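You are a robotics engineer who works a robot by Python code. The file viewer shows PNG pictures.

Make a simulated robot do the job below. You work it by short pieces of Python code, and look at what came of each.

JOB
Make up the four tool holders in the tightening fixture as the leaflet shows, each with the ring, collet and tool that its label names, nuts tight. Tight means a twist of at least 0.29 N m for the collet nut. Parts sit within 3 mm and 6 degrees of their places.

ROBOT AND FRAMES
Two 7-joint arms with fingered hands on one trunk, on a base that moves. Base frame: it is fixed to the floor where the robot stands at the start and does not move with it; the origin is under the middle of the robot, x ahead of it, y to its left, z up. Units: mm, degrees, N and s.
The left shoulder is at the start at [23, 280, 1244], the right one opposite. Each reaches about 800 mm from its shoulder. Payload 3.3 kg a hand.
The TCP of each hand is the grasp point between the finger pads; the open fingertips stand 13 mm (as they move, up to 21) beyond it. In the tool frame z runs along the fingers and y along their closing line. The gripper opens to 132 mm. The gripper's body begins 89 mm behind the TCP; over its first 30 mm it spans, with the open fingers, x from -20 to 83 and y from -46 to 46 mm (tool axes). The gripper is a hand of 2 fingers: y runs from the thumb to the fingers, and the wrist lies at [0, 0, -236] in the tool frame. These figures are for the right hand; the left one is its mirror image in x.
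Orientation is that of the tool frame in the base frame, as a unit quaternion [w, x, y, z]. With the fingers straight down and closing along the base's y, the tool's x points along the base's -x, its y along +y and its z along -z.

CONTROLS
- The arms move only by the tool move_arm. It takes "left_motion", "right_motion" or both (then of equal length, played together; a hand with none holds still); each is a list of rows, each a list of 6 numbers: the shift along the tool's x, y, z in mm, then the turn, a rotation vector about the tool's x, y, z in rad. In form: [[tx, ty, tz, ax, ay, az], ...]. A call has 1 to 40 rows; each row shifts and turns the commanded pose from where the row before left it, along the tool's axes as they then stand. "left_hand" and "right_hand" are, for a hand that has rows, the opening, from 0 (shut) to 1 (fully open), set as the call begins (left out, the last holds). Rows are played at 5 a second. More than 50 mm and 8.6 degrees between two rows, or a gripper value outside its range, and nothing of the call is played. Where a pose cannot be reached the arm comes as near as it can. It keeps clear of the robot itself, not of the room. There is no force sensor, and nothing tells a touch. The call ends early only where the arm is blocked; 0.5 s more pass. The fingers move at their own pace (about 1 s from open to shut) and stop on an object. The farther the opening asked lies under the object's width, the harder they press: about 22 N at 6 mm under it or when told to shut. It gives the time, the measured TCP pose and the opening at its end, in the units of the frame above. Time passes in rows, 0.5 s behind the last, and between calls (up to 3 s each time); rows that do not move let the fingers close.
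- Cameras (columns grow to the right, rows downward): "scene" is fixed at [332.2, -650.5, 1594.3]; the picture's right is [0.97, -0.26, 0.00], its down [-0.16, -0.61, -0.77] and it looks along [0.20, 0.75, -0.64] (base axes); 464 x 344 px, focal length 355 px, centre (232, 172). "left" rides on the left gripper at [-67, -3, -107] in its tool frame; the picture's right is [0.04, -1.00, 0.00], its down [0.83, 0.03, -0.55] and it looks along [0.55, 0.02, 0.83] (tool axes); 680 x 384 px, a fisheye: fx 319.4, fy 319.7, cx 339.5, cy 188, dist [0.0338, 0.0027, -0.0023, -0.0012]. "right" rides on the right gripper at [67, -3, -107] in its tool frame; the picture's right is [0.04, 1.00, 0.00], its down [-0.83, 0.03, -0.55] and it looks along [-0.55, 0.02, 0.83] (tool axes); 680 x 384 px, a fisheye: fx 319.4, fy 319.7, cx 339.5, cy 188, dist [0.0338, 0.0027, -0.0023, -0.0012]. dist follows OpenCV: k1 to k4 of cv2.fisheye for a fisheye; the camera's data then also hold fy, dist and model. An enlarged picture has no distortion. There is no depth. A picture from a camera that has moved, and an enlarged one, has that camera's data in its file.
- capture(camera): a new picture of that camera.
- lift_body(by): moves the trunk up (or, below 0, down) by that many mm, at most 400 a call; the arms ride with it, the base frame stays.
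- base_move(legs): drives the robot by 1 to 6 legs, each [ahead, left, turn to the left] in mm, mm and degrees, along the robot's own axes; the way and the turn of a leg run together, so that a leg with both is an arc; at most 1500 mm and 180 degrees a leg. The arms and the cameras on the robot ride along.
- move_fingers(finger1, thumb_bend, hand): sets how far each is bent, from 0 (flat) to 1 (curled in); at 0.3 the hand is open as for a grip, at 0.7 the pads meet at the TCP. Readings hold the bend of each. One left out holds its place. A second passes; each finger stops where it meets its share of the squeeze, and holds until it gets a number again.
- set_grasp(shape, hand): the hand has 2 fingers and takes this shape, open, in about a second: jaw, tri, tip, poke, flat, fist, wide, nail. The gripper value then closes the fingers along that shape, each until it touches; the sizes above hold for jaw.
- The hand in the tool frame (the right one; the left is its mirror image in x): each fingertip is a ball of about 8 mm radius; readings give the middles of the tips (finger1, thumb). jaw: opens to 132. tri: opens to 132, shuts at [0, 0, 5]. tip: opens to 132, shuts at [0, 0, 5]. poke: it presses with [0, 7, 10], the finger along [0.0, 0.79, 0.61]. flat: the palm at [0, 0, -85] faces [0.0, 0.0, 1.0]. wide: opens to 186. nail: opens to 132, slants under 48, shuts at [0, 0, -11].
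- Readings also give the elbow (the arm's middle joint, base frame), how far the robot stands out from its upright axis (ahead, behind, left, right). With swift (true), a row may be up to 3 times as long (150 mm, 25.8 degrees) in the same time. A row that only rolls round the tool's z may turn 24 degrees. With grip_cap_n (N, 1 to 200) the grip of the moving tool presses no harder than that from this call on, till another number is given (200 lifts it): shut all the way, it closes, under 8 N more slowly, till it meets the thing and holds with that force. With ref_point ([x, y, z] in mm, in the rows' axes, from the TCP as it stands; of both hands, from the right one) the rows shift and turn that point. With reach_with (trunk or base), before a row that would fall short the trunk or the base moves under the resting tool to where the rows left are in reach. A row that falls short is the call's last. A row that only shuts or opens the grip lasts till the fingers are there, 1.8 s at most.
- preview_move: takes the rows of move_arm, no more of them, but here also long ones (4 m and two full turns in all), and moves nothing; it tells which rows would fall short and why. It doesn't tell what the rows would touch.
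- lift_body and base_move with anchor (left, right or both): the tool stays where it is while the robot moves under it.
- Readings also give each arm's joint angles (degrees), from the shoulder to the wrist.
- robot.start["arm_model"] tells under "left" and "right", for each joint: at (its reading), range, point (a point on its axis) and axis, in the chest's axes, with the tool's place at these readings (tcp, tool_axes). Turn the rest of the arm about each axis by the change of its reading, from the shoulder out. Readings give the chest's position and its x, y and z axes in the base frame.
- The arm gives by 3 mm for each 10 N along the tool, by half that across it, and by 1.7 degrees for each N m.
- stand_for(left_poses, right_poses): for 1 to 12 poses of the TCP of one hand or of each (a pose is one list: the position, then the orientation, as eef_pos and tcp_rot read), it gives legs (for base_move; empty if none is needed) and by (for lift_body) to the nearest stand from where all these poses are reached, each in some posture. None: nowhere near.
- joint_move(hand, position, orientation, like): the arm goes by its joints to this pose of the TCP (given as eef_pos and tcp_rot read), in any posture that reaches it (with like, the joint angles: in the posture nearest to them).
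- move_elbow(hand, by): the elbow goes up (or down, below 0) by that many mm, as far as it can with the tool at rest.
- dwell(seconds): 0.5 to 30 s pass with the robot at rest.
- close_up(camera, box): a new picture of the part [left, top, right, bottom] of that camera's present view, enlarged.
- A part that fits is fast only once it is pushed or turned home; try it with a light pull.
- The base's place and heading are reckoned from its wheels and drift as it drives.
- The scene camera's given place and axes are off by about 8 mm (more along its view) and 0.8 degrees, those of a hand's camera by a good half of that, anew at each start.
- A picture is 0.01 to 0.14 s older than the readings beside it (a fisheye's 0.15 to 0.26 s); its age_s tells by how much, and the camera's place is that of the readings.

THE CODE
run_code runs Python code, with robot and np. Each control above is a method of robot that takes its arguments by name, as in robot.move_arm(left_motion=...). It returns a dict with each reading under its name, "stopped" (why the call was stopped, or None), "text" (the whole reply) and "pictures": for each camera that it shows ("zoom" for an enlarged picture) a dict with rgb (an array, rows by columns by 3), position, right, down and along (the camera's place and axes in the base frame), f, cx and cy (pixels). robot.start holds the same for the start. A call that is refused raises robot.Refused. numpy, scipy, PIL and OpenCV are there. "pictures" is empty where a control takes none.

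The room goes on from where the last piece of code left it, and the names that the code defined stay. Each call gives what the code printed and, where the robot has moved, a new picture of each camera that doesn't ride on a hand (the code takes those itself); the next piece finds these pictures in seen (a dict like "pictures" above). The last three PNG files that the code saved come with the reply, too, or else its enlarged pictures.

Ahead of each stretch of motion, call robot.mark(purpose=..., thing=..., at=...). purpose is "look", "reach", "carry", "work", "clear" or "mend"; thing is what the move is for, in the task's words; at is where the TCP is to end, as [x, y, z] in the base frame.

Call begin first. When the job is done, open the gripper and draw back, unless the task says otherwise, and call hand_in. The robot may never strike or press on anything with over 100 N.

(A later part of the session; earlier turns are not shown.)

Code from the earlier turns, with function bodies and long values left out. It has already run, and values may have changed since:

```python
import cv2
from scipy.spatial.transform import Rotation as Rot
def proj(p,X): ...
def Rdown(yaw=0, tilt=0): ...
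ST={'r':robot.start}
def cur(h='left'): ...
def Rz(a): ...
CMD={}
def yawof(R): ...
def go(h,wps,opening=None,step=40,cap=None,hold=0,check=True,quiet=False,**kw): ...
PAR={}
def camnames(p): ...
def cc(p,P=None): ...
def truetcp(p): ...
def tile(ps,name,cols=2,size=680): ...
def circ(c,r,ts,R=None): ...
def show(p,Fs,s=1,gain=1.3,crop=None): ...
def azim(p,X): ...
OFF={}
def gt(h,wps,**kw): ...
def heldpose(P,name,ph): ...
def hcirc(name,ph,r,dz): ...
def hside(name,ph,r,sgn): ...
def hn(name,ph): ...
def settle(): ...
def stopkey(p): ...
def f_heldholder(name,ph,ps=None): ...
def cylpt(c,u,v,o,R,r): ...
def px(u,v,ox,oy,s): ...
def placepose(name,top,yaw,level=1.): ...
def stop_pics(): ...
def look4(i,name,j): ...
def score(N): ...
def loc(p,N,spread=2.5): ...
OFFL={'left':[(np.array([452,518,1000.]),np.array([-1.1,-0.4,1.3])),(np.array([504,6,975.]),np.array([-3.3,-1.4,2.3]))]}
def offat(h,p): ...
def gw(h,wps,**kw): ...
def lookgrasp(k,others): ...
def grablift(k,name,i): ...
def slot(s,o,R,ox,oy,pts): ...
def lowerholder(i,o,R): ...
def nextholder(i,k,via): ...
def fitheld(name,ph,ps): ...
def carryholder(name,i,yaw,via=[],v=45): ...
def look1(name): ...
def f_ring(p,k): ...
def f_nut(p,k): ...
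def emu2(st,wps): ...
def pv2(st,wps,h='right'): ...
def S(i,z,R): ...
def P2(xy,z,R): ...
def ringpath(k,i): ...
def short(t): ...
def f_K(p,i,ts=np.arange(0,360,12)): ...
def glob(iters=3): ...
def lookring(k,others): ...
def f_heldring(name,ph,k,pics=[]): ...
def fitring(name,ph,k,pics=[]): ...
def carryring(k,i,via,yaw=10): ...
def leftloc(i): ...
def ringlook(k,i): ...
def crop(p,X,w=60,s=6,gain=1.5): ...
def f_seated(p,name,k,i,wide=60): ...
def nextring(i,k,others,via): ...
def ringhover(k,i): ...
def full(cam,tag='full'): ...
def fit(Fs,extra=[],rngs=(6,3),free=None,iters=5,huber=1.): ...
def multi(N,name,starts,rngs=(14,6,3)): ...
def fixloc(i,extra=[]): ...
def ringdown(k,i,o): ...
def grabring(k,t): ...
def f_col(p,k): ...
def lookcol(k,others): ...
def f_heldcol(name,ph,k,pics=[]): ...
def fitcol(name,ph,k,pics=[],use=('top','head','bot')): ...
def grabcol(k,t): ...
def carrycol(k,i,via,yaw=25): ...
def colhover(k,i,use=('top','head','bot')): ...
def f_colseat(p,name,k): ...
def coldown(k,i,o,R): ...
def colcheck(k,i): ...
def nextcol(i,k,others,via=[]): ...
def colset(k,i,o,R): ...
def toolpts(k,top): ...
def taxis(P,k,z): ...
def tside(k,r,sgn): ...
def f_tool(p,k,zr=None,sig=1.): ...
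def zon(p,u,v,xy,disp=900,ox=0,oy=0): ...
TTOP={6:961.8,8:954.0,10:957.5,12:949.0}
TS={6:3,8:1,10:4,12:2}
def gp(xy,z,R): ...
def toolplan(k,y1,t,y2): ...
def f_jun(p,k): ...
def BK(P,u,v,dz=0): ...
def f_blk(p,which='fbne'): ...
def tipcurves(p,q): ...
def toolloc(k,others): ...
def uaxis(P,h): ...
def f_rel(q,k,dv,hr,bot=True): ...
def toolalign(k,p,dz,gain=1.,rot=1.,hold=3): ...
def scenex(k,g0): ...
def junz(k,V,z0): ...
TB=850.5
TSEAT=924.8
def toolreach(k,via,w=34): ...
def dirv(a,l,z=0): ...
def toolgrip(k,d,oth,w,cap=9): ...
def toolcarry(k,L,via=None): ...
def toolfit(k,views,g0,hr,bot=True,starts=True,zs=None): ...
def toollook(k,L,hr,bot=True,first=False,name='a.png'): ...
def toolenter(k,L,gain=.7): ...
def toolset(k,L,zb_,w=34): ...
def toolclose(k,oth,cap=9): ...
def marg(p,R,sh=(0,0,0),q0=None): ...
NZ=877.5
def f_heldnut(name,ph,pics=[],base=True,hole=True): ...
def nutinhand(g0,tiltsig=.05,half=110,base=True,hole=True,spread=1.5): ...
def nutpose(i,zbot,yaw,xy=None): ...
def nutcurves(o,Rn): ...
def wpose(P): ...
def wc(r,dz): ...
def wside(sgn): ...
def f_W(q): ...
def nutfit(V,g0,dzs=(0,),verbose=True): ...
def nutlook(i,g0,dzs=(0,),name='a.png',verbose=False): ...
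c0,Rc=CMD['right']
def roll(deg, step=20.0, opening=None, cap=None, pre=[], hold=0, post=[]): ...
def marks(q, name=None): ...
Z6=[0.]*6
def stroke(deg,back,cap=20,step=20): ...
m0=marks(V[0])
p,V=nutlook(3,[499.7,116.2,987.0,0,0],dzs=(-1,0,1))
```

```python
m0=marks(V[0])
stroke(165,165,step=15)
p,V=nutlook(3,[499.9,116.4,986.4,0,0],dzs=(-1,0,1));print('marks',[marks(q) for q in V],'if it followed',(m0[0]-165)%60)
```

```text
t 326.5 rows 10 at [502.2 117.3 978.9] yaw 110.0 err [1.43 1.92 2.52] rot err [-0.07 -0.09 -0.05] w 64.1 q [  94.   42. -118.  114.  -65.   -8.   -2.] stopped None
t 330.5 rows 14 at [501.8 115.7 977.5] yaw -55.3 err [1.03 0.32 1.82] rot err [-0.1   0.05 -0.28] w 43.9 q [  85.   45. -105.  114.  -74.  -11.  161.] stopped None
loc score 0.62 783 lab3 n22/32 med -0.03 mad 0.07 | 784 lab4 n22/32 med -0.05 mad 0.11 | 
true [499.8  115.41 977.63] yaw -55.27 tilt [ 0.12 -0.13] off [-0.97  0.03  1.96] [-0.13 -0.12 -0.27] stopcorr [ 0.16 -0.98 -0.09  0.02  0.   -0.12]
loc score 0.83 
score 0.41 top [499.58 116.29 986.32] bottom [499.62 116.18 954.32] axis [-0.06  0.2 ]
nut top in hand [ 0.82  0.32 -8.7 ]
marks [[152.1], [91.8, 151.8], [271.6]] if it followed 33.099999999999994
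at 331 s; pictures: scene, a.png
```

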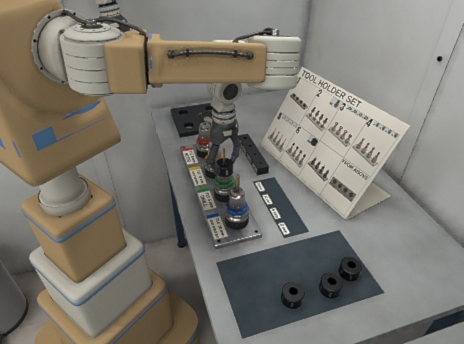

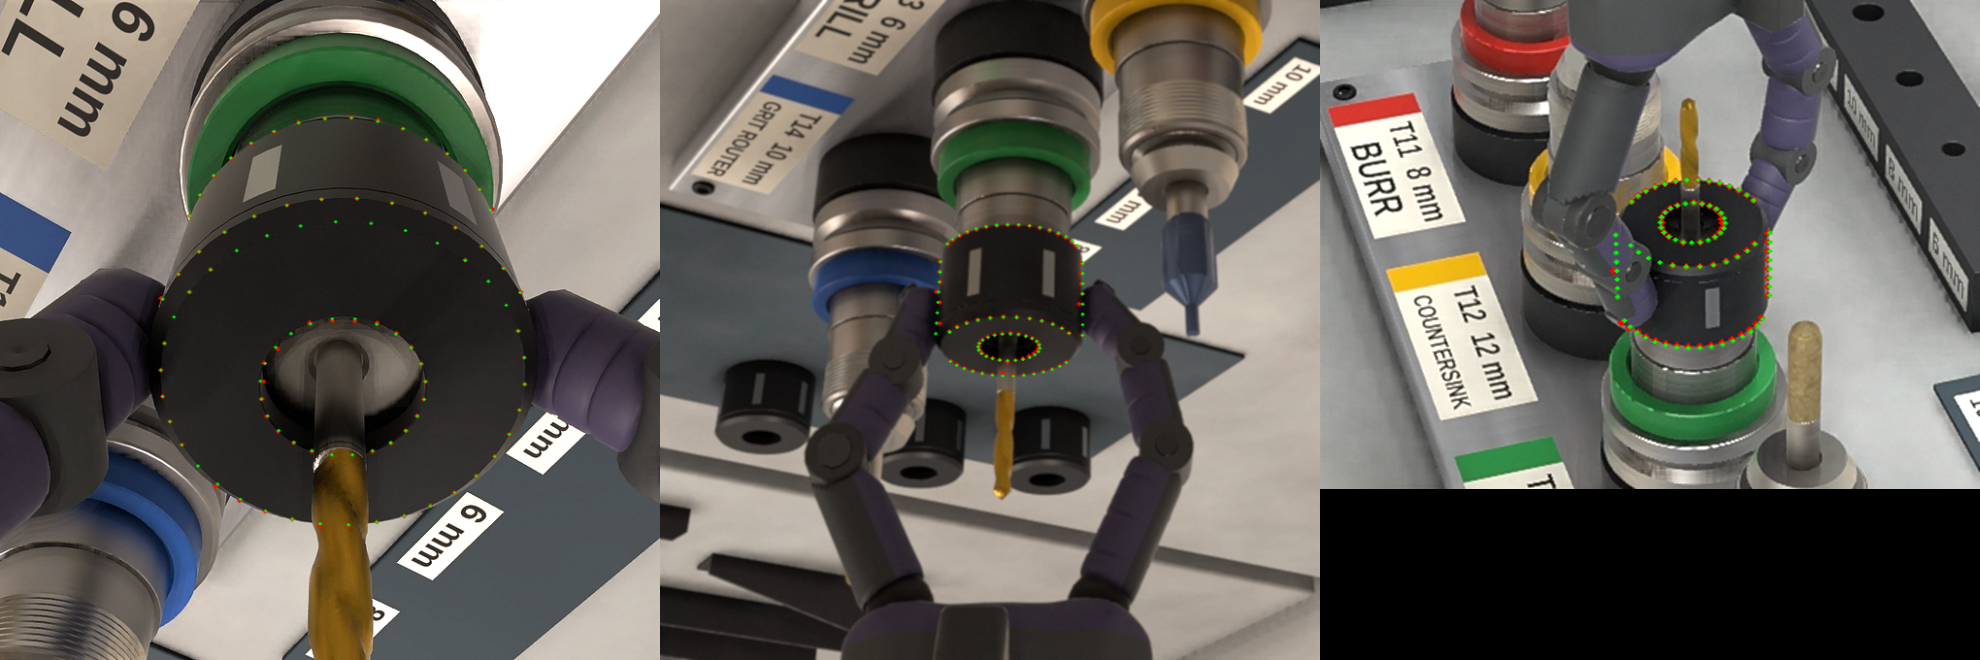

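```python
def roll(deg,step=20.,opening=None,cap=None,pre=[],hold=0,post=[],dz=0.):
    # deg>0: clockwise seen from above; dz>0: sink along the tool on the way
    c0,Rc=CMD['right'];n=int(np.ceil(abs(deg)/step+1));w=np.ones(n);w[0]=w[-1]=.5;w=w/w.sum()
    rows=[list(map(float,r)) for r in pre]+[[0.,0.,float(x*dz),0.,0.,float(x*np.radians(deg))] for x in w]+[list(map(float,r)) for r in post]+[[0.]*6]*hold
    t=robot.preview_move(right_motion=rows)['text'].split('\n')[0]
    if 'every row' not in t:raise RuntimeError(t)
    a={'right_motion':rows}
    if opening is not None:a['right_hand']=float(opening)
    if cap is not None:a['grip_cap_n']=cap
    r=robot.move_arm(**a);ST['r']=r
    for x in rows:c0=c0+Rc@np.array(x[:3]);Rc=Rc@Rot.from_rotvec(x[3:]).as_matrix()
    CMD['right']=(c0,Rc);p,R=cur('right');er=np.degrees(Rot.from_matrix(R@Rc.T).as_rotvec())
    print('t',r['time_s'],'rows',len(rows),'at',p,'yaw %.1f'%yawof(R),'err',p-c0,'rot err',np.round(er,2),'w',r['right_width'],'q',np.round(r['right_joint angles']),'stopped',r['stopped'])
    if r['stopped']:print(r['text'])
    return r
def stroke(deg,back,cap=20,step=20):
    roll(-back,step=23,opening=64/132,pre=[Z6])
    try:roll(deg,step=step,opening=0,cap=cap,pre=[Z6],dz=deg/360*1.5)
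    except robot.Refused as e:print('refused',e);roll(deg,step=step,opening=0,cap=cap,pre=[Z6,[0,0,.7,0,0,0]])
    settle()
m0=marks(V[0])
stroke(322,322,step=18)
p,V=nutlook(3,[499.7,116.3,985.2,0,0],dzs=(-1,0,1));print('marks',[marks(q) for q in V],'if it followed',(m0[0]-322)%60)
```

```text
t 335.3 rows 16 at [500.2 116.1 978.8] yaw -93.2 err [-0.57  0.72  3.12] rot err [ 0.08  0.08 -0.24] w 64.0 q [  98.   40. -126.  115.  -60.   -6. -158.] stopped None
t 340.7 rows 20 at [501.5 116.5 976.1] yaw -55.0 err [0.73 1.12 1.77] rot err [-0.15  0.21 -0.03] w 43.5 q [  85.   45. -106.  113.  -74.  -11.  160.] stopped None
loc score 0.59 792 lab3 n20/32 med -0.09 mad 0.11 | 793 lab4 n22/32 med -0.05 mad 0.10 | 
true [499.19 115.97 975.75] yaw -54.78 tilt [-0.15 -0.22] off [-1.58  0.59  1.42] [-0.22  0.15  0.22] stopcorr [ 1.42  0.68 -1.16  0.02 -0.01 -0.02]
loc score 0.83 
score 0.42 top [500.07 116.21 984.81] bottom [499.99 116.14 952.81] axis [0.13 0.13]
nut top in hand [-0.32  0.82 -9.06]
marks [[131.6], [72.3, 132.3], [251.1, 310.6]] if it followed 10.099999999999994
at 341 s; pictures: scene, a.png
```

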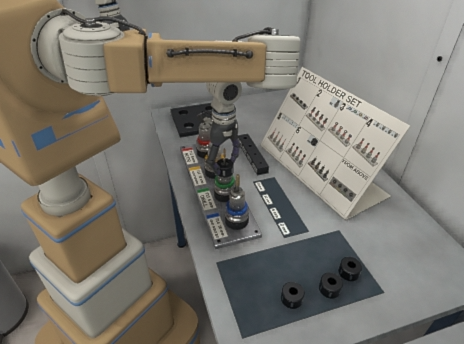

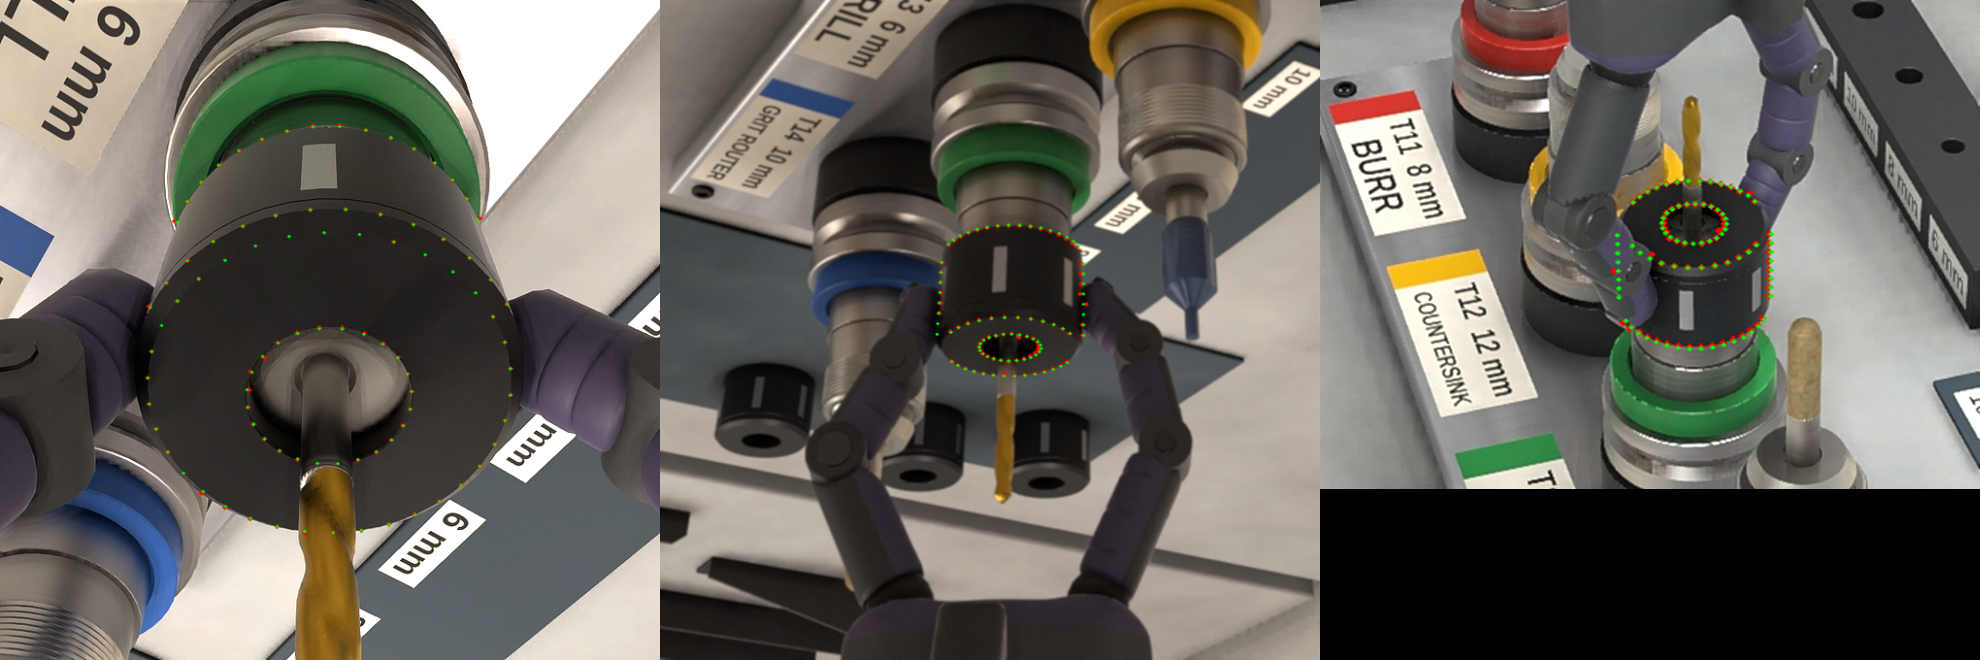

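```python
m0=marks(V[0])
stroke(165,165,step=14)
p,V=nutlook(3,[499.9,116.3,984.4,0,0],dzs=(-1,0,1));print('marks',[marks(q) for q in V],'if it followed',(m0[0]-165)%60,'before',m0[0]%60)
```

```text
t 344.4 rows 10 at [501.7 117.  976.4] yaw 109.7 err [0.93 1.62 2.07] rot err [-0.03  0.16 -0.3 ] w 64.4 q [  94.   42. -118.  114.  -65.   -8.   -2.] stopped None
t 348.8 rows 14 at [494.5 128.5 975.8] yaw -54.8 err [-6.27 13.12  2.15] rot err [1.24 0.65 0.23] w 31.5 q [  84.   45. -105.  113.  -72.  -11.  160.] stopped None
loc score 0.59 801 lab3 n23/32 med 0.01 mad 0.05 | 802 lab4 n18/32 med -0.10 mad 0.10 | 
true [492.56 128.64 975.72] yaw -54.76 tilt [-0.53  1.21] off [-8.22 13.26  2.08] [1.21 0.53 0.23] stopcorr [ 0.84 -0.11 -0.3  -0.02 -0.   -0.2 ]
loc score 0.84 
score 0.09 top [500.08 115.81 982.83] bottom [499.2  116.06 950.85] axis [ 1.58 -0.44]
nut top in hand [-14.66  -1.22  -7.45]
marks [[77.6, 124.6, 170.6], [107.8], [250.5]] if it followed 26.599999999999994 before 11.599999999999994
at 349 s; pictures: scene, a.png
```

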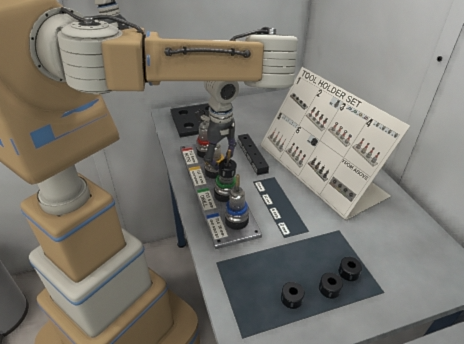

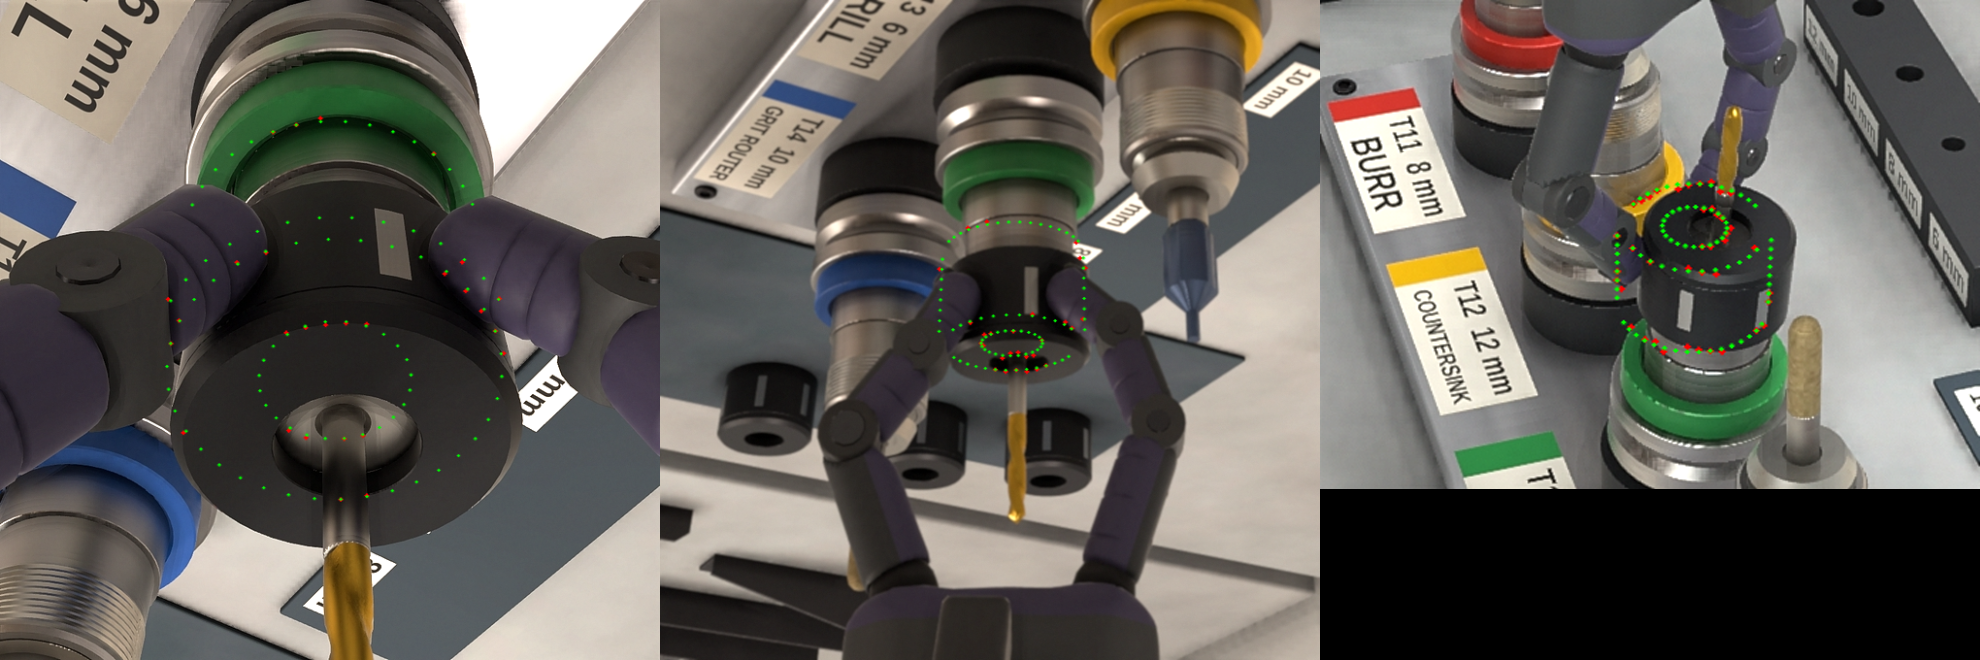

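```python
robot.mark(purpose='mend',thing='collet nut',at=[float(v) for v in CMD['right'][0]])
go('right',[],opening=64/132,hold=3);settle()
p,V=nutlook(3,[499.9,116.3,984.6,0,0],dzs=(-1,0,1,3));print('marks',[marks(q) for q in V],'before',m0[0]%60)
```

```text
t 351.0 rows 3 at [500.5 117.7 975.7] yaw -55.2 err [-0.27  2.32  2.05] rot err [ 0.11  0.2  -0.18] w 64.3 q [  84.   45. -105.  113.  -73.  -11.  160.] stopped None
loc score 0.55 810 lab3 n21/32 med 0.02 mad 0.08 | 811 lab4 n16/32 med -0.08 mad 0.10 | 
true [498.95 117.08 974.58] yaw -55.16 tilt [-0.16  0.18] off [-1.83  1.7   0.93] [ 0.18  0.16 -0.16] stopcorr [-0.19 -0.45 -0.23 -0.01  0.   -0.14]
loc score 0.84 
score 0.46 top [500.04 115.38 984.89] bottom [500.   115.36 952.89] axis [0.08 0.02]
nut top in hand [ -1.98  -0.08 -10.32]
marks [[113.1, 173.6], [113.8, 173.8], [232.5, 292.5]] before 11.599999999999994
at 352 s; pictures: scene, a.png
```

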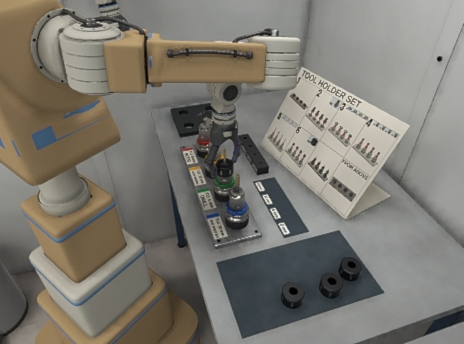

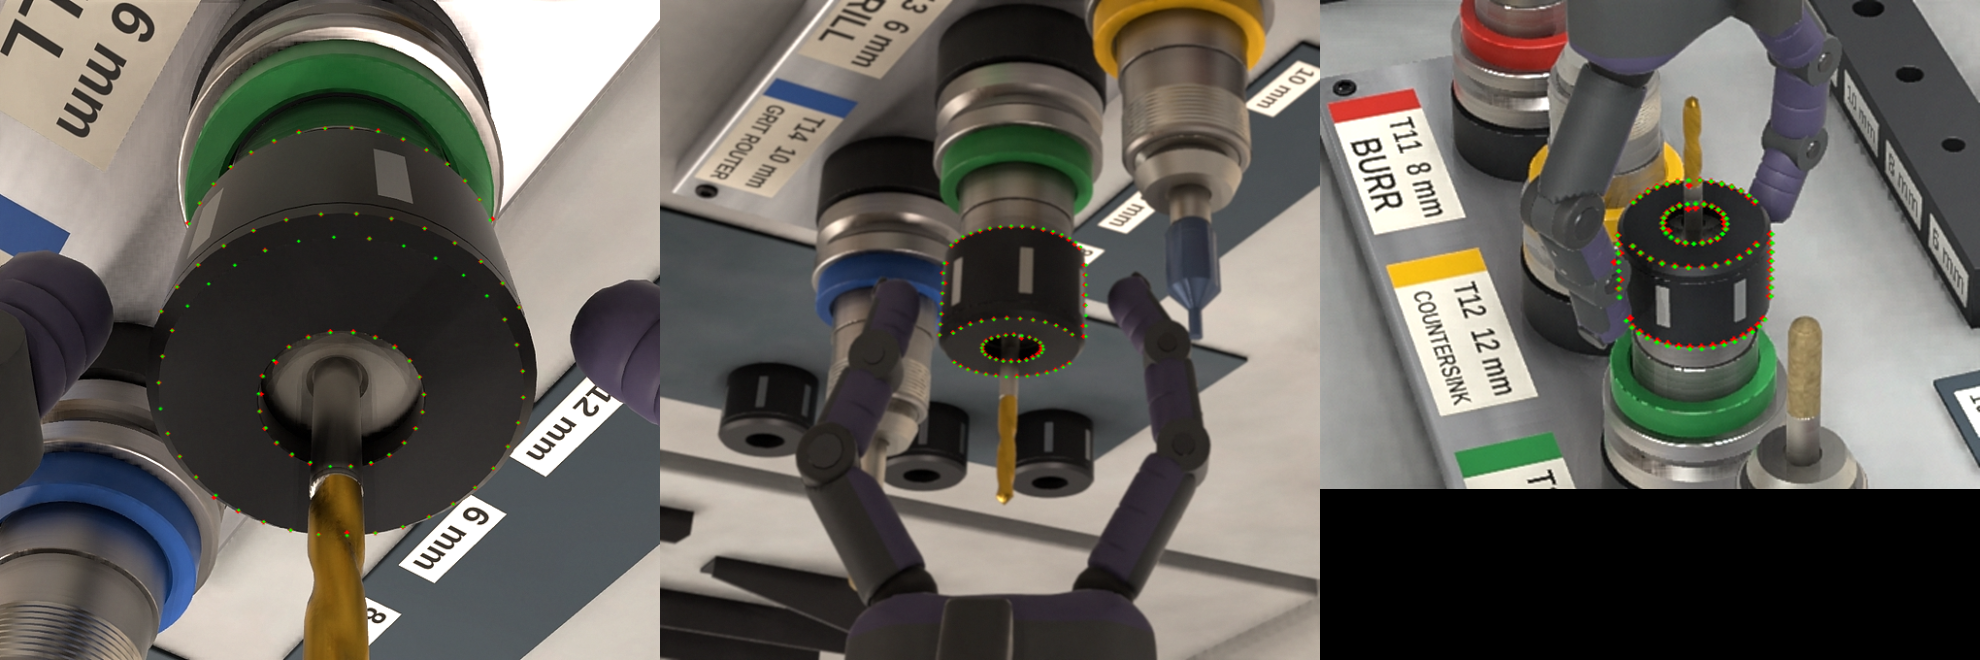

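```python
def yawlag(p):
    t,R=truetcp(p);return np.degrees(Rot.from_matrix(R@CMD['right'][1].T).as_rotvec())[2]
def readlag():return np.degrees(Rot.from_matrix(cur('right')[1]@CMD['right'][1].T).as_rotvec())[2]
def mk(V):
    m=np.radians(6*np.array([x for q in V[:2] for x in marks(q)]));return np.degrees(np.angle(np.exp(1j*m).mean()))/6%60
robot.mark(purpose='work',thing='collet nut',at=[500,116,976])
c0,Rc=CMD['right'];t,R=truetcp(p);d=np.r_[PAR['W'][:2]-t[:2],0]*.8
print('before',mk(V))
go('right',[(c0+d,Rz(30)@Rc)],hold=0)
go('right',[],opening=0,cap=200,hold=2);settle()
p,V=nutlook(3,PAR['W'].copy());print('GRIPPED lag %.2f read %.2f marks %.1f'%(yawlag(p),readlag(),mk(V)),p['tips'])
roll(10,step=4);settle()
p,V=nutlook(3,PAR['W'].copy());print('TWISTED lag %.2f read %.2f marks %.1f'%(yawlag(p),readlag(),mk(V)),p['tips'])
```

```text
before 53.57503856468346
t 353.0 rows 5 at [501.3 116.2 976.7] yaw -25.0 err [-0.35  2.18  3.05] rot err [0.19 0.31 0.04] w 64.3 q [  86.   45. -108.  113.  -72.  -10.  130.] stopped None
t 354.5 rows 2 at [503.5 115.2 974.1] yaw -25.1 err [1.85 1.18 0.45] rot err [ 0.19  0.31 -0.07] w 43.2 q [  86.   45. -108.  113.  -72.  -10.  130.] stopped None
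loc score 0.80 819 lab3 n23/32 med -0.02 mad 0.07 | 820 lab4 n30/32 med 0.02 mad 0.07 | 
true [500.76 115.26 974.35] yaw -25.15 tilt [-0.16  0.2 ] off [-0.89  1.24  0.7 ] [ 0.2   0.16 -0.15] stopcorr [ 0.08 -1.97  0.69  0.04  0.   -0.12]
loc score 0.85 
score 0.41 top [500.15 115.28 984.71] bottom [500.16 115.31 952.71] axis [-0.01 -0.04]
nut top in hand [  0.6   -0.21 -10.36]
GRIPPED lag -0.15 read -0.07 marks 53.8 [[ -0.8  28.6   4.5]
 [  0.7 -30.3   3.2]]
t 356.5 rows 4 at [503.4 115.  974.2] yaw -34.3 err [1.75 0.98 0.55] rot err [0.14 0.07 0.7 ] w 43.2 q [  86.   45. -107.  113.  -72.  -11.  139.] stopped None
loc score 0.85 828 lab3 n24/32 med -0.06 mad 0.06 | 829 lab4 n32/32 med -0.05 mad 0.08 | 
true [500.46 115.04 974.55] yaw -34.22 tilt [0.1  0.14] off [-1.19  1.02  0.91] [ 0.14 -0.1   0.78] stopcorr [-0.19 -1.11 -0.8   0.06  0.01 -0.1 ]
loc score 0.84 
score 0.41 top [499.98 115.31 984.73] bottom [500.   115.33 952.73] axis [-0.03 -0.04]
nut top in hand [  0.54  -0.01 -10.18]
TWISTED lag 0.78 read 0.70 marks 51.1 [[ -0.8  28.6   4.5]
 [  0.7 -30.3   3.2]]
at 357 s; pictures: scene, a.png
```

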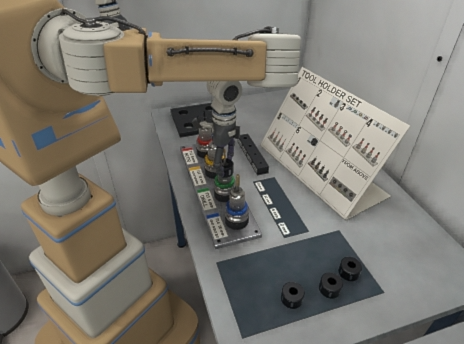

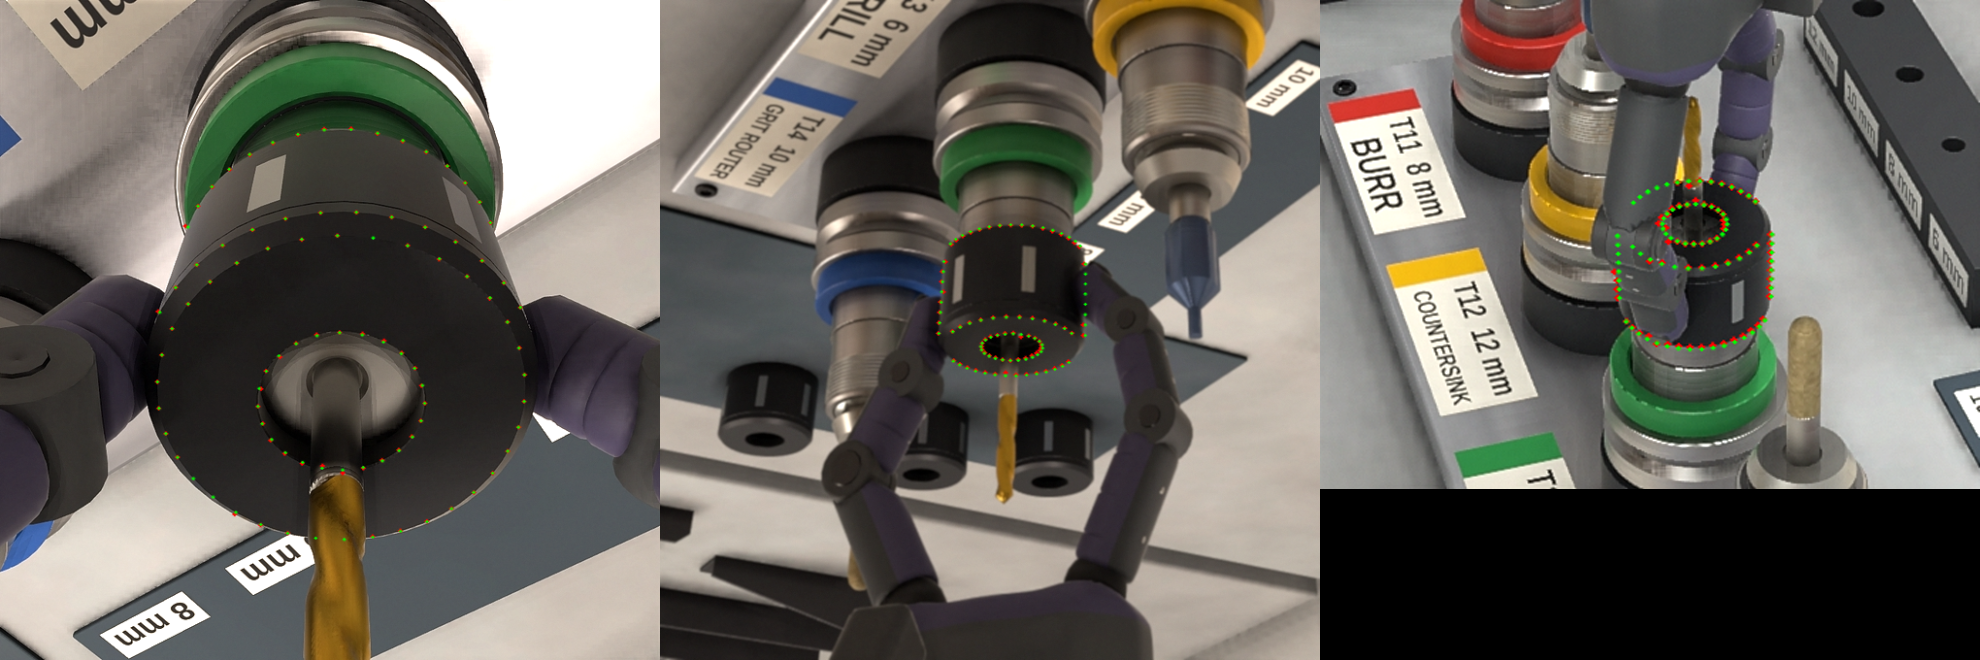

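```python
OFFL['right'].append((CMD['right'][0].copy(),np.array([-1.5,0.8,1.8])))
def nutrelease():
    c0,Rc=CMD['right'];robot.mark(purpose='clear',thing='collet nut',at=[float(c0[0]),float(c0[1]),1056.])
    go('right',[],opening=68/132,hold=1)
def nutcheck(k):
    p=full('right');camnames(p);t,R=truetcp(p);g=R.T@(np.r_[PAR['N%d'%k],885.6]-t)
    a,G=nutinhand(np.r_[g,0,0],tiltsig=.2,spread=2.5);return p,a,G
nutrelease()
c0,Rc=CMD['right'];y0=yawof(Rc);q=PAR['Q3'][:2]
robot.mark(purpose='reach',thing='collet nut',at=[*map(float,PAR['N2']),NZ])
gw('right',[(np.r_[q,1056],Rdown(y0+36),22),(np.array([555,40,1068.]),Rdown(y0+77)),(np.array([580,-100,1030.]),Rdown(y0+127)),(np.r_[PAR['N2']+[2,22],940],Rdown(y0+176)),(np.r_[PAR['N2'],912],Rdown(157),26),(np.r_[PAR['N2'],NZ],Rdown(160),18)],hold=1);settle()
p,a,G=nutcheck(2);tile([p,show(a,G,gain=1.6)],'a.png',2,700)
```

```text
t 358.2 rows 1 at [503.2 114.9 974.6] yaw -35.3 err [1.55 0.88 0.95] rot err [ 0.03  0.11 -0.28] w 68.1 q [  86.   45. -107.  113.  -72.  -11.  140.] stopped None
t 364.8 rows 29 at [ 569.6 -243.9  877.9] yaw 159.9 err [-2.17  1.12  2.24] rot err [ 0.29  0.3  -0.15] w 68.1 q [  82.   88. -138.   84.  -34.    5. -123.] stopped None
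837 top n35/36 med -0.21 mad 0.38 | 837 cham n14/14 med -0.14 mad 0.27 | 837 hole n24/24 med 0.71 mad 0.83 | 837 base n12/12 med 0.28 mad 0.28 | 
score 0.59 nut in hand [ 1.94  0.27 -7.74] tilt [-0.71  8.89]
at 365 s; pictures: scene, a.png
```

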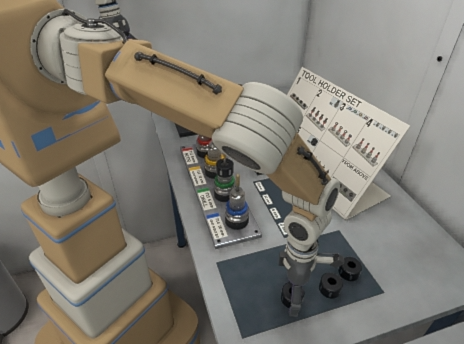

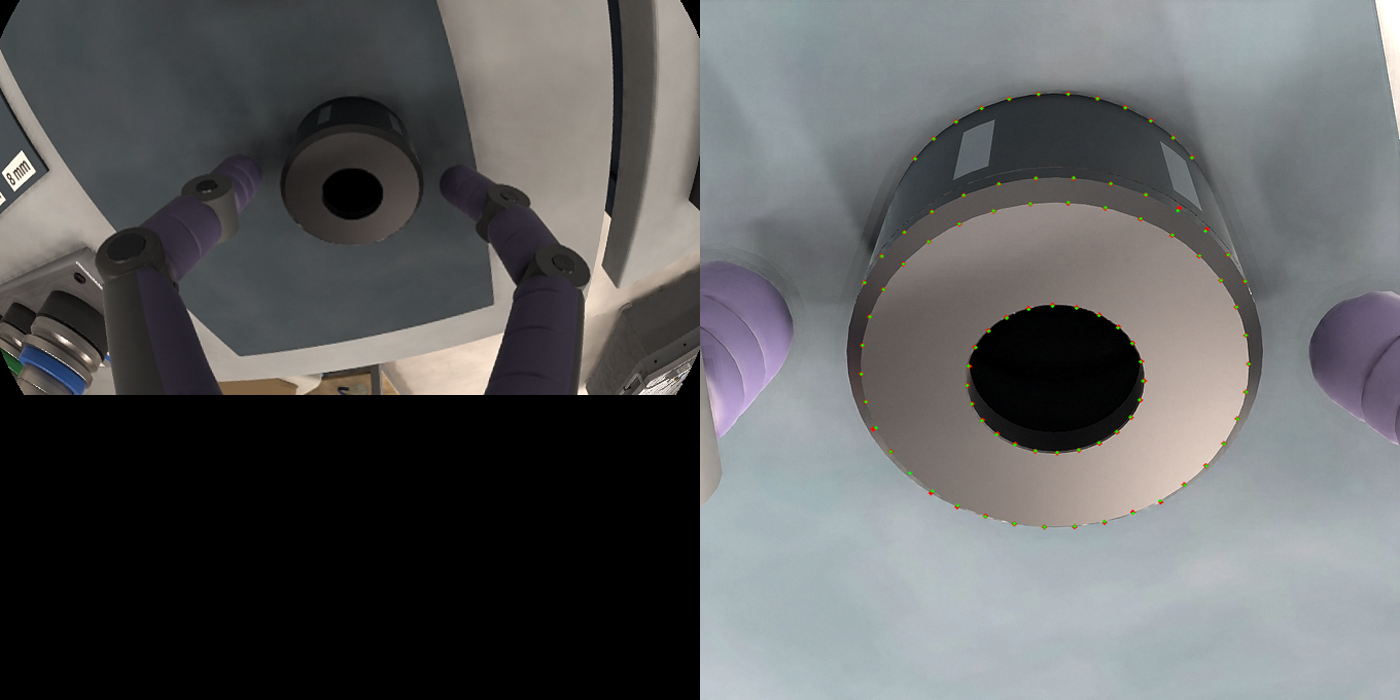

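```python
def nutgrip():
    c0,Rc=CMD['right'];g=PAR['gn'].copy();go('right',[(c0+Rc@[g[0],g[1]-.4,0],Rc)],opening=0,cap=20,hold=3);settle()
    p=full('right');return nutinhand([0,.5,g[2]-.5,0,0],tiltsig=1)
def nutcarry(i,vias,yaw):
    c0,Rc=CMD['right'];y0=yawof(Rc);OFF['right']=(offat('right',c0),np.eye(3));t0=c0+OFF['right'][0];top=TTOP[{v:k for k,v in TS.items()}[i]]-TB+TSEAT
    robot.mark(purpose='carry',thing='collet nut',at=[float(v) for v in nutpose(i,957.7,yaw)[0]])
    gw('right',[(t0+[0,0,44],Rdown(y0+2),22)]+[(np.array(v[:3],float),Rdown(v[3])) for v in vias]+[nutpose(i,top+13,yaw-2),nutpose(i,top-6,yaw)+(20,),nutpose(i,985,yaw)+(18,)],hold=1);settle()
    Q=PAR['Q%d'%i];p,N,ps=fixloc(i);t,R=truetcp(p);o=t+R@PAR['gn'][:3]
    return nutlook(i,np.r_[o,0,0])
a,G=nutgrip()
if np.abs(PAR['gn'][:2]).max()<1.6:
    p,V=nutcarry(1,[(592,-150,985,185),(598,0,1060,220),(565,170,1074,250),(515,295,1070,264)],270)
```

```text
t 366.6 rows 4 at [ 573.3 -243.8  876.8] yaw 159.9 err [-0.34  1.76  1.14] rot err [ 0.4   0.28 -0.15] w 45.2 q [  82.   88. -138.   84.  -34.    5. -123.] stopped None
839 top n36/36 med -0.10 mad 0.20 | 839 cham n14/14 med -0.10 mad 0.16 | 839 hole n24/24 med 0.72 mad 0.76 | 839 base n12/12 med 0.11 mad 0.16 | 
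score 0.70 nut in hand [ 0.08  0.75 -7.91] tilt [-4.29 12.83]
t 373.2 rows 27 at [ 487.8  336.4 1007.5] yaw -90.4 err [1.14 0.78 0.65] rot err [ 0.08  0.24 -0.4 ] w 43.5 q [  97.   -1. -123.   67.  -61.   19. -161.] stopped None
loc score 0.66 841 lab1 n29/32 med 0.03 mad 0.09 | 842 lab2 n12/32 med 0.50 mad 0.50 | 843 lab3 n32/32 med -0.03 mad 0.08 | 
true [ 484.98  336.28 1008.22] yaw -90.35 tilt [-0.22 -0.05] off [-1.67  0.65  1.37] [-0.05  0.22 -0.35] stopcorr [ 0.68  0.65 -0.16 -0.06 -0.01 -0.15]
loc score 0.66 845 lab1 n29/32 med 0.03 mad 0.09 | 846 lab2 n11/32 med 0.50 mad 0.50 | 847 lab3 n32/32 med -0.04 mad 0.09 | 
true [ 484.99  336.27 1008.25] yaw -90.35 tilt [-0.22 -0.05] off [-1.66  0.65  1.4 ] [-0.05  0.22 -0.35] stopcorr [ 0.69  0.64 -0.14 -0.05 -0.01 -0.15]
loc score 0.94 
score 0.46 top [ 486.16  336.8  1016.15] bottom [486.   336.66 984.16] axis [0.28 0.26]
nut top in hand [ 0.53  1.13 -7.91]
at 374 s; pictures: scene, a.png
```

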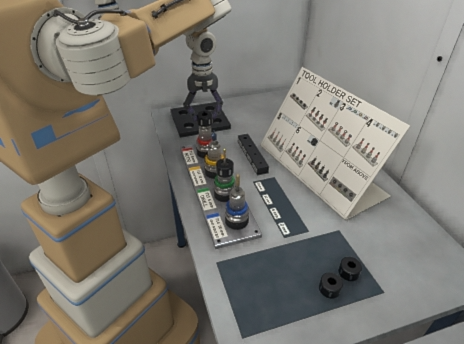

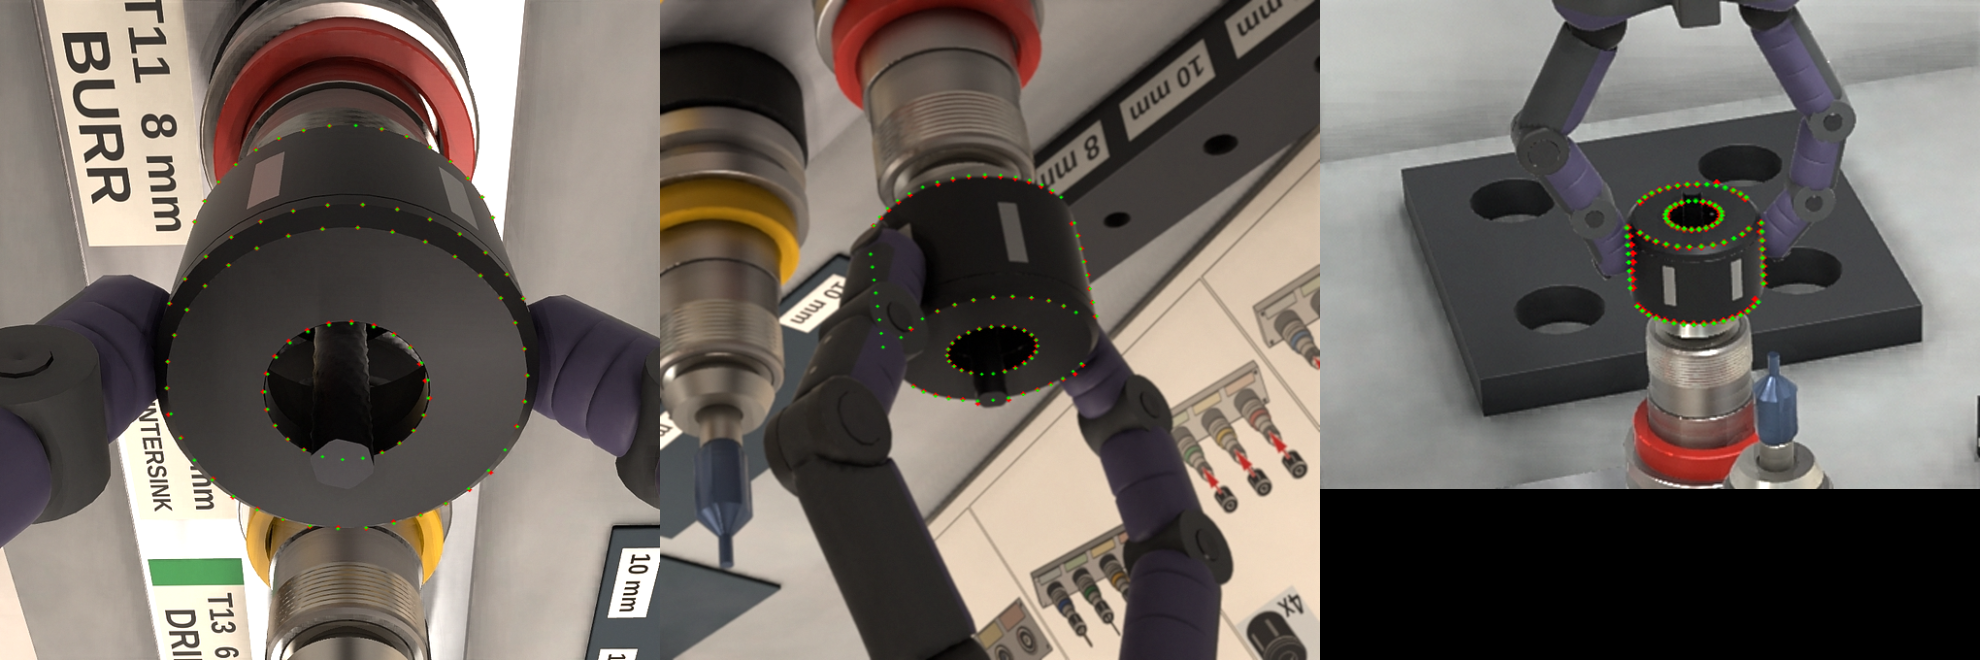

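```python
AX={1:np.array([485.2,335.7]),2:np.array([492.8,224.95]),4:np.array([506.9,5.8]),3:np.array([499.9,115.6])}
def nutdown(i):
    o,Rn=wpose(PAR);b=o-32*Rn[:,2];d=np.r_[AX[i]-b[:2],0]*.85;c0,Rc=CMD['right'];dz=989.66-1.2-o[2];print(d,dz)
    go('right',[(c0+d+[0,0,-11],Rc,6),(c0+d+[0,0,dz],Rc,4)],hold=0);settle()
    p,V=nutlook(i,[*AX[i],989.6,0,0],dzs=(0,2.5,5));print('marks %.1f lag %.2f'%(mk(V),yawlag(p)));return p,V
p,V=nutdown(1)
```

```text
[-0.68 -0.81  0.  ] -27.694588860711633
t 375.6 rows 8 at [486.3 335.3 981.6] yaw -90.5 err [0.33 0.49 2.45] rot err [ 0.08  0.08 -0.49] w 43.5 q [  94.   -2. -125.   64.  -59.   18. -161.] stopped None
loc score 0.66 855 lab1 n31/32 med -0.03 mad 0.07 | 856 lab2 n13/32 med -0.03 mad 0.08 | 857 lab3 n30/32 med 0.08 mad 0.09 | 
true [484.48 334.83 981.82] yaw -90.42 tilt [-0.24  0.03] off [-1.5   0.02  2.66] [ 0.03  0.24 -0.42] stopcorr [ 0.99 -1.15 -0.19  0.04 -0.01 -0.07]
loc score 0.94 
score 0.41 top [485.84 335.24 989.57] bottom [485.79 335.14 957.57] axis [0.08 0.18]
nut top in hand [ 0.42  1.33 -7.76]
marks 57.2 lag -0.42
at 376 s; pictures: scene, a.png
```

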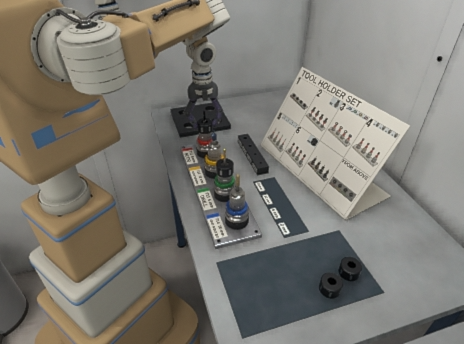

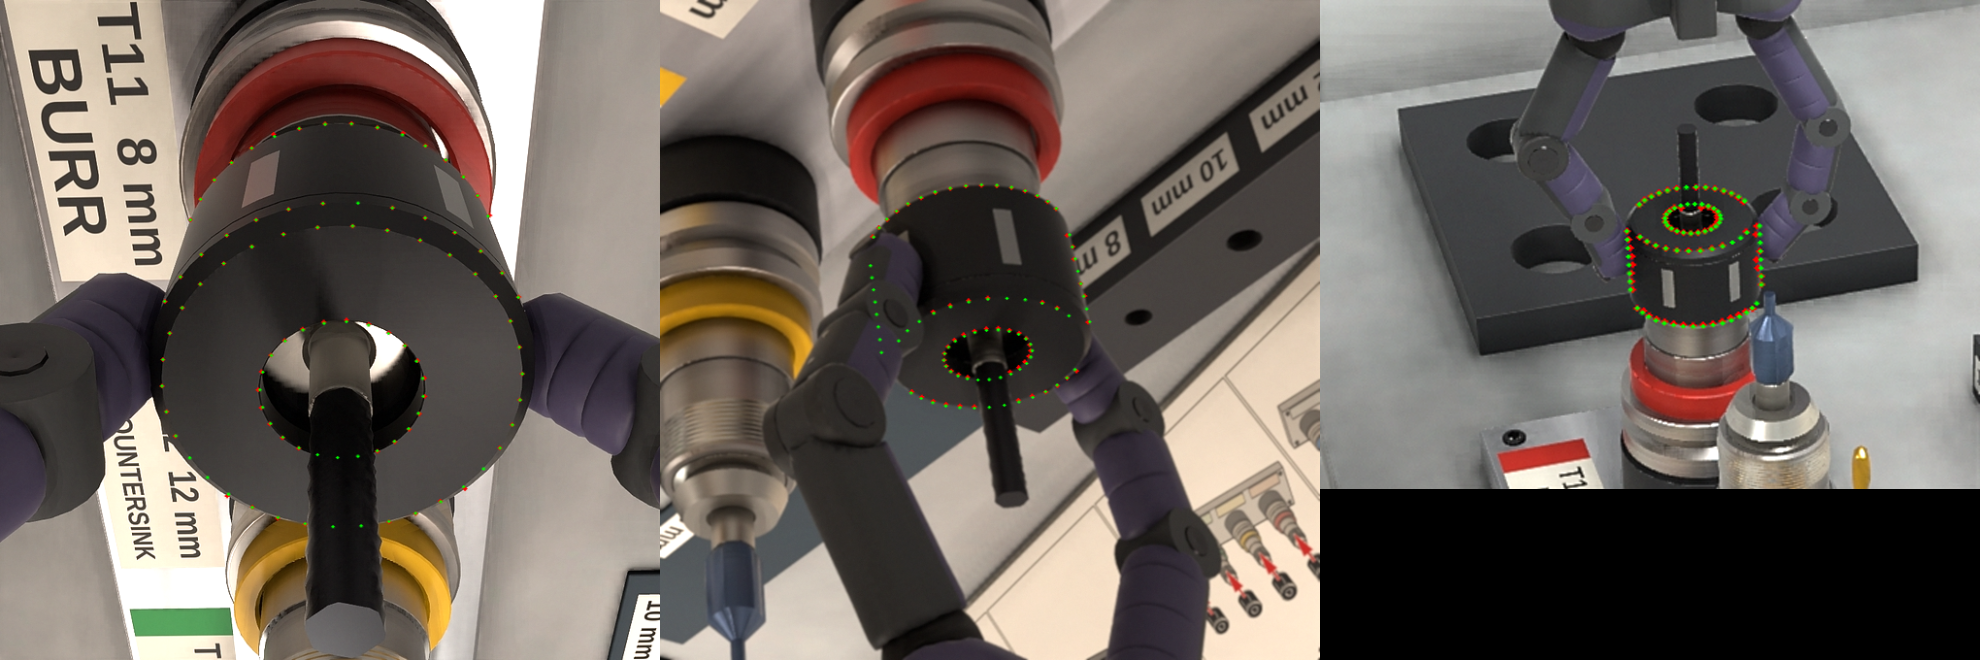

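```python
def nutstate(i,zexp,label=''):
    p,V=nutlook(i,[*AX[i],zexp,0,0],dzs=(-.7,0,.7));t,R=truetcp(p);m=mk(V)
    print('==',label,'top %.2f marks %.1f lag %.2f read %.2f'%(PAR['W'][2],m,yawlag(p),readlag()));return p,V,m
def rundown(i,p,V,first=320):
    m=mk(V);z=PAR['W'][2];tot=0;robot.mark(purpose='work',thing='collet nut',at=[*map(float,AX[i]),977.])
    for n in range(3):
        if n==0:deg=first;roll(deg,step=20,dz=deg/360*1.5+.3);settle()
        else:deg=320;stroke(deg,320,step=20)
        p,V,m2=nutstate(i,z-deg/240,'stroke %d'%(n+1));slip=(m2-(m-deg)+30)%60-30;tot+=deg-slip;dz=z-PAR['W'][2];print('   slip %.1f sank %.2f total %.0f'%(slip,dz,tot));m=m2;z=PAR['W'][2]
        if abs(slip)>6 or abs(dz-deg/240)>.5:print('CHECK');break
    return p,V,m,tot
p,V,m,tot=rundown(1,p,V)
```

```text
t 379.8 rows 17 at [486.5 335.1 981.8] yaw -50.4 err [0.53 0.29 4.28] rot err [-0.16  0.2  -0.41] w 43.2 q [  86.    0. -107.   57.  -74.    5.  146.] stopped None
loc score 0.52 865 lab1 n27/32 med -0.06 mad 0.15 | 866 lab2 n23/32 med 0.02 mad 0.12 | 867 lab3 n7/32 med 0.21 mad 0.21 | 
true [484.87 334.42 979.98] yaw -50.43 tilt [-0.09 -0.01] off [-1.1  -0.39  2.46] [-0.01  0.09 -0.43] stopcorr [ 0.48 -0.86 -0.12  0.07  0.01 -0.13]
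loc score 0.95 
score 0.42 top [485.57 335.3  988.15] bottom [485.67 335.24 956.15] axis [-0.16  0.11]
nut top in hand [ 0.23  1.09 -8.17]
== stroke 1 top 988.15 marks 38.2 lag -0.43 read -0.41
   slip 0.9 sank 1.43 total 319
t 384.6 rows 16 at [486.3 335.9 979. ] yaw -90.0 err [0.33 1.09 1.48] rot err [-0.16  0.    0.  ] w 64.2 q [  98.   -5. -136.   67.  -49.   24. -154.] stopped None
t 389.5 rows 18 at [487.3 335.1 978.2] yaw -50.0 err [1.33 0.29 2.01] rot err [-0.16  0.2   0.05] w 44.6 q [  85.   -0. -106.   56.  -74.    5.  146.] stopped None
loc score 0.54 875 lab1 n27/32 med 0.00 mad 0.06 | 876 lab2 n23/32 med -0.04 mad 0.09 | 877 lab3 n6/32 med 0.16 mad 0.27 | 
true [484.58 334.93 977.09] yaw -50.11 tilt [-0.04 -0.07] off [-1.4   0.12  0.91] [-0.07  0.04 -0.11] stopcorr [ 0.33  0.23 -1.41 -0.03 -0.   -0.13]
loc score 0.95 
score 0.42 top [485.6  335.26 987.  ] bottom [485.64 335.27 955.  ] axis [-0.08 -0.  ]
nut top in hand [-0.41  0.99 -9.91]
== stroke 2 top 987.00 marks 20.5 lag -0.11 read -0.16
   slip 2.3 sank 1.15 total 637
t 394.4 rows 16 at [485.4 334.8 977.8] yaw -89.8 err [-0.57 -0.01  1.61] rot err [ 0.08 -0.24  0.16] w 63.9 q [  98.   -5. -135.   68.  -49.   23. -154.] stopped None
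t 399.1 rows 18 at [487.2 336.8 976.2] yaw -50.6 err [1.23 1.99 1.35] rot err [ 0.1  -0.05 -0.57] w 44.6 q [  84.   -0. -104.   55.  -75.    3.  145.] stopped None
loc score 0.51 885 lab1 n27/32 med 0.01 mad 0.06 | 886 lab2 n22/32 med -0.04 mad 0.07 | 887 lab3 n5/32 med -0.00 mad 0.46 | 
true [484.7  335.06 975.87] yaw -50.31 tilt [ 0.15 -0.04] off [-1.28  0.25  1.02] [-0.04 -0.15 -0.31] stopcorr [ 0.98 -1.17 -0.98  0.01 -0.   -0.13]
loc score 0.94 
score 0.48 top [485.56 335.55 985.53] bottom [485.57 335.49 953.53] axis [-0.02  0.12]
nut top in hand [-0.19  0.99 -9.66]
== stroke 3 top 985.53 marks 5.7 lag -0.31 read -0.41
   slip 5.2 sank 1.47 total 952
at 400 s; pictures: scene, a.png
```

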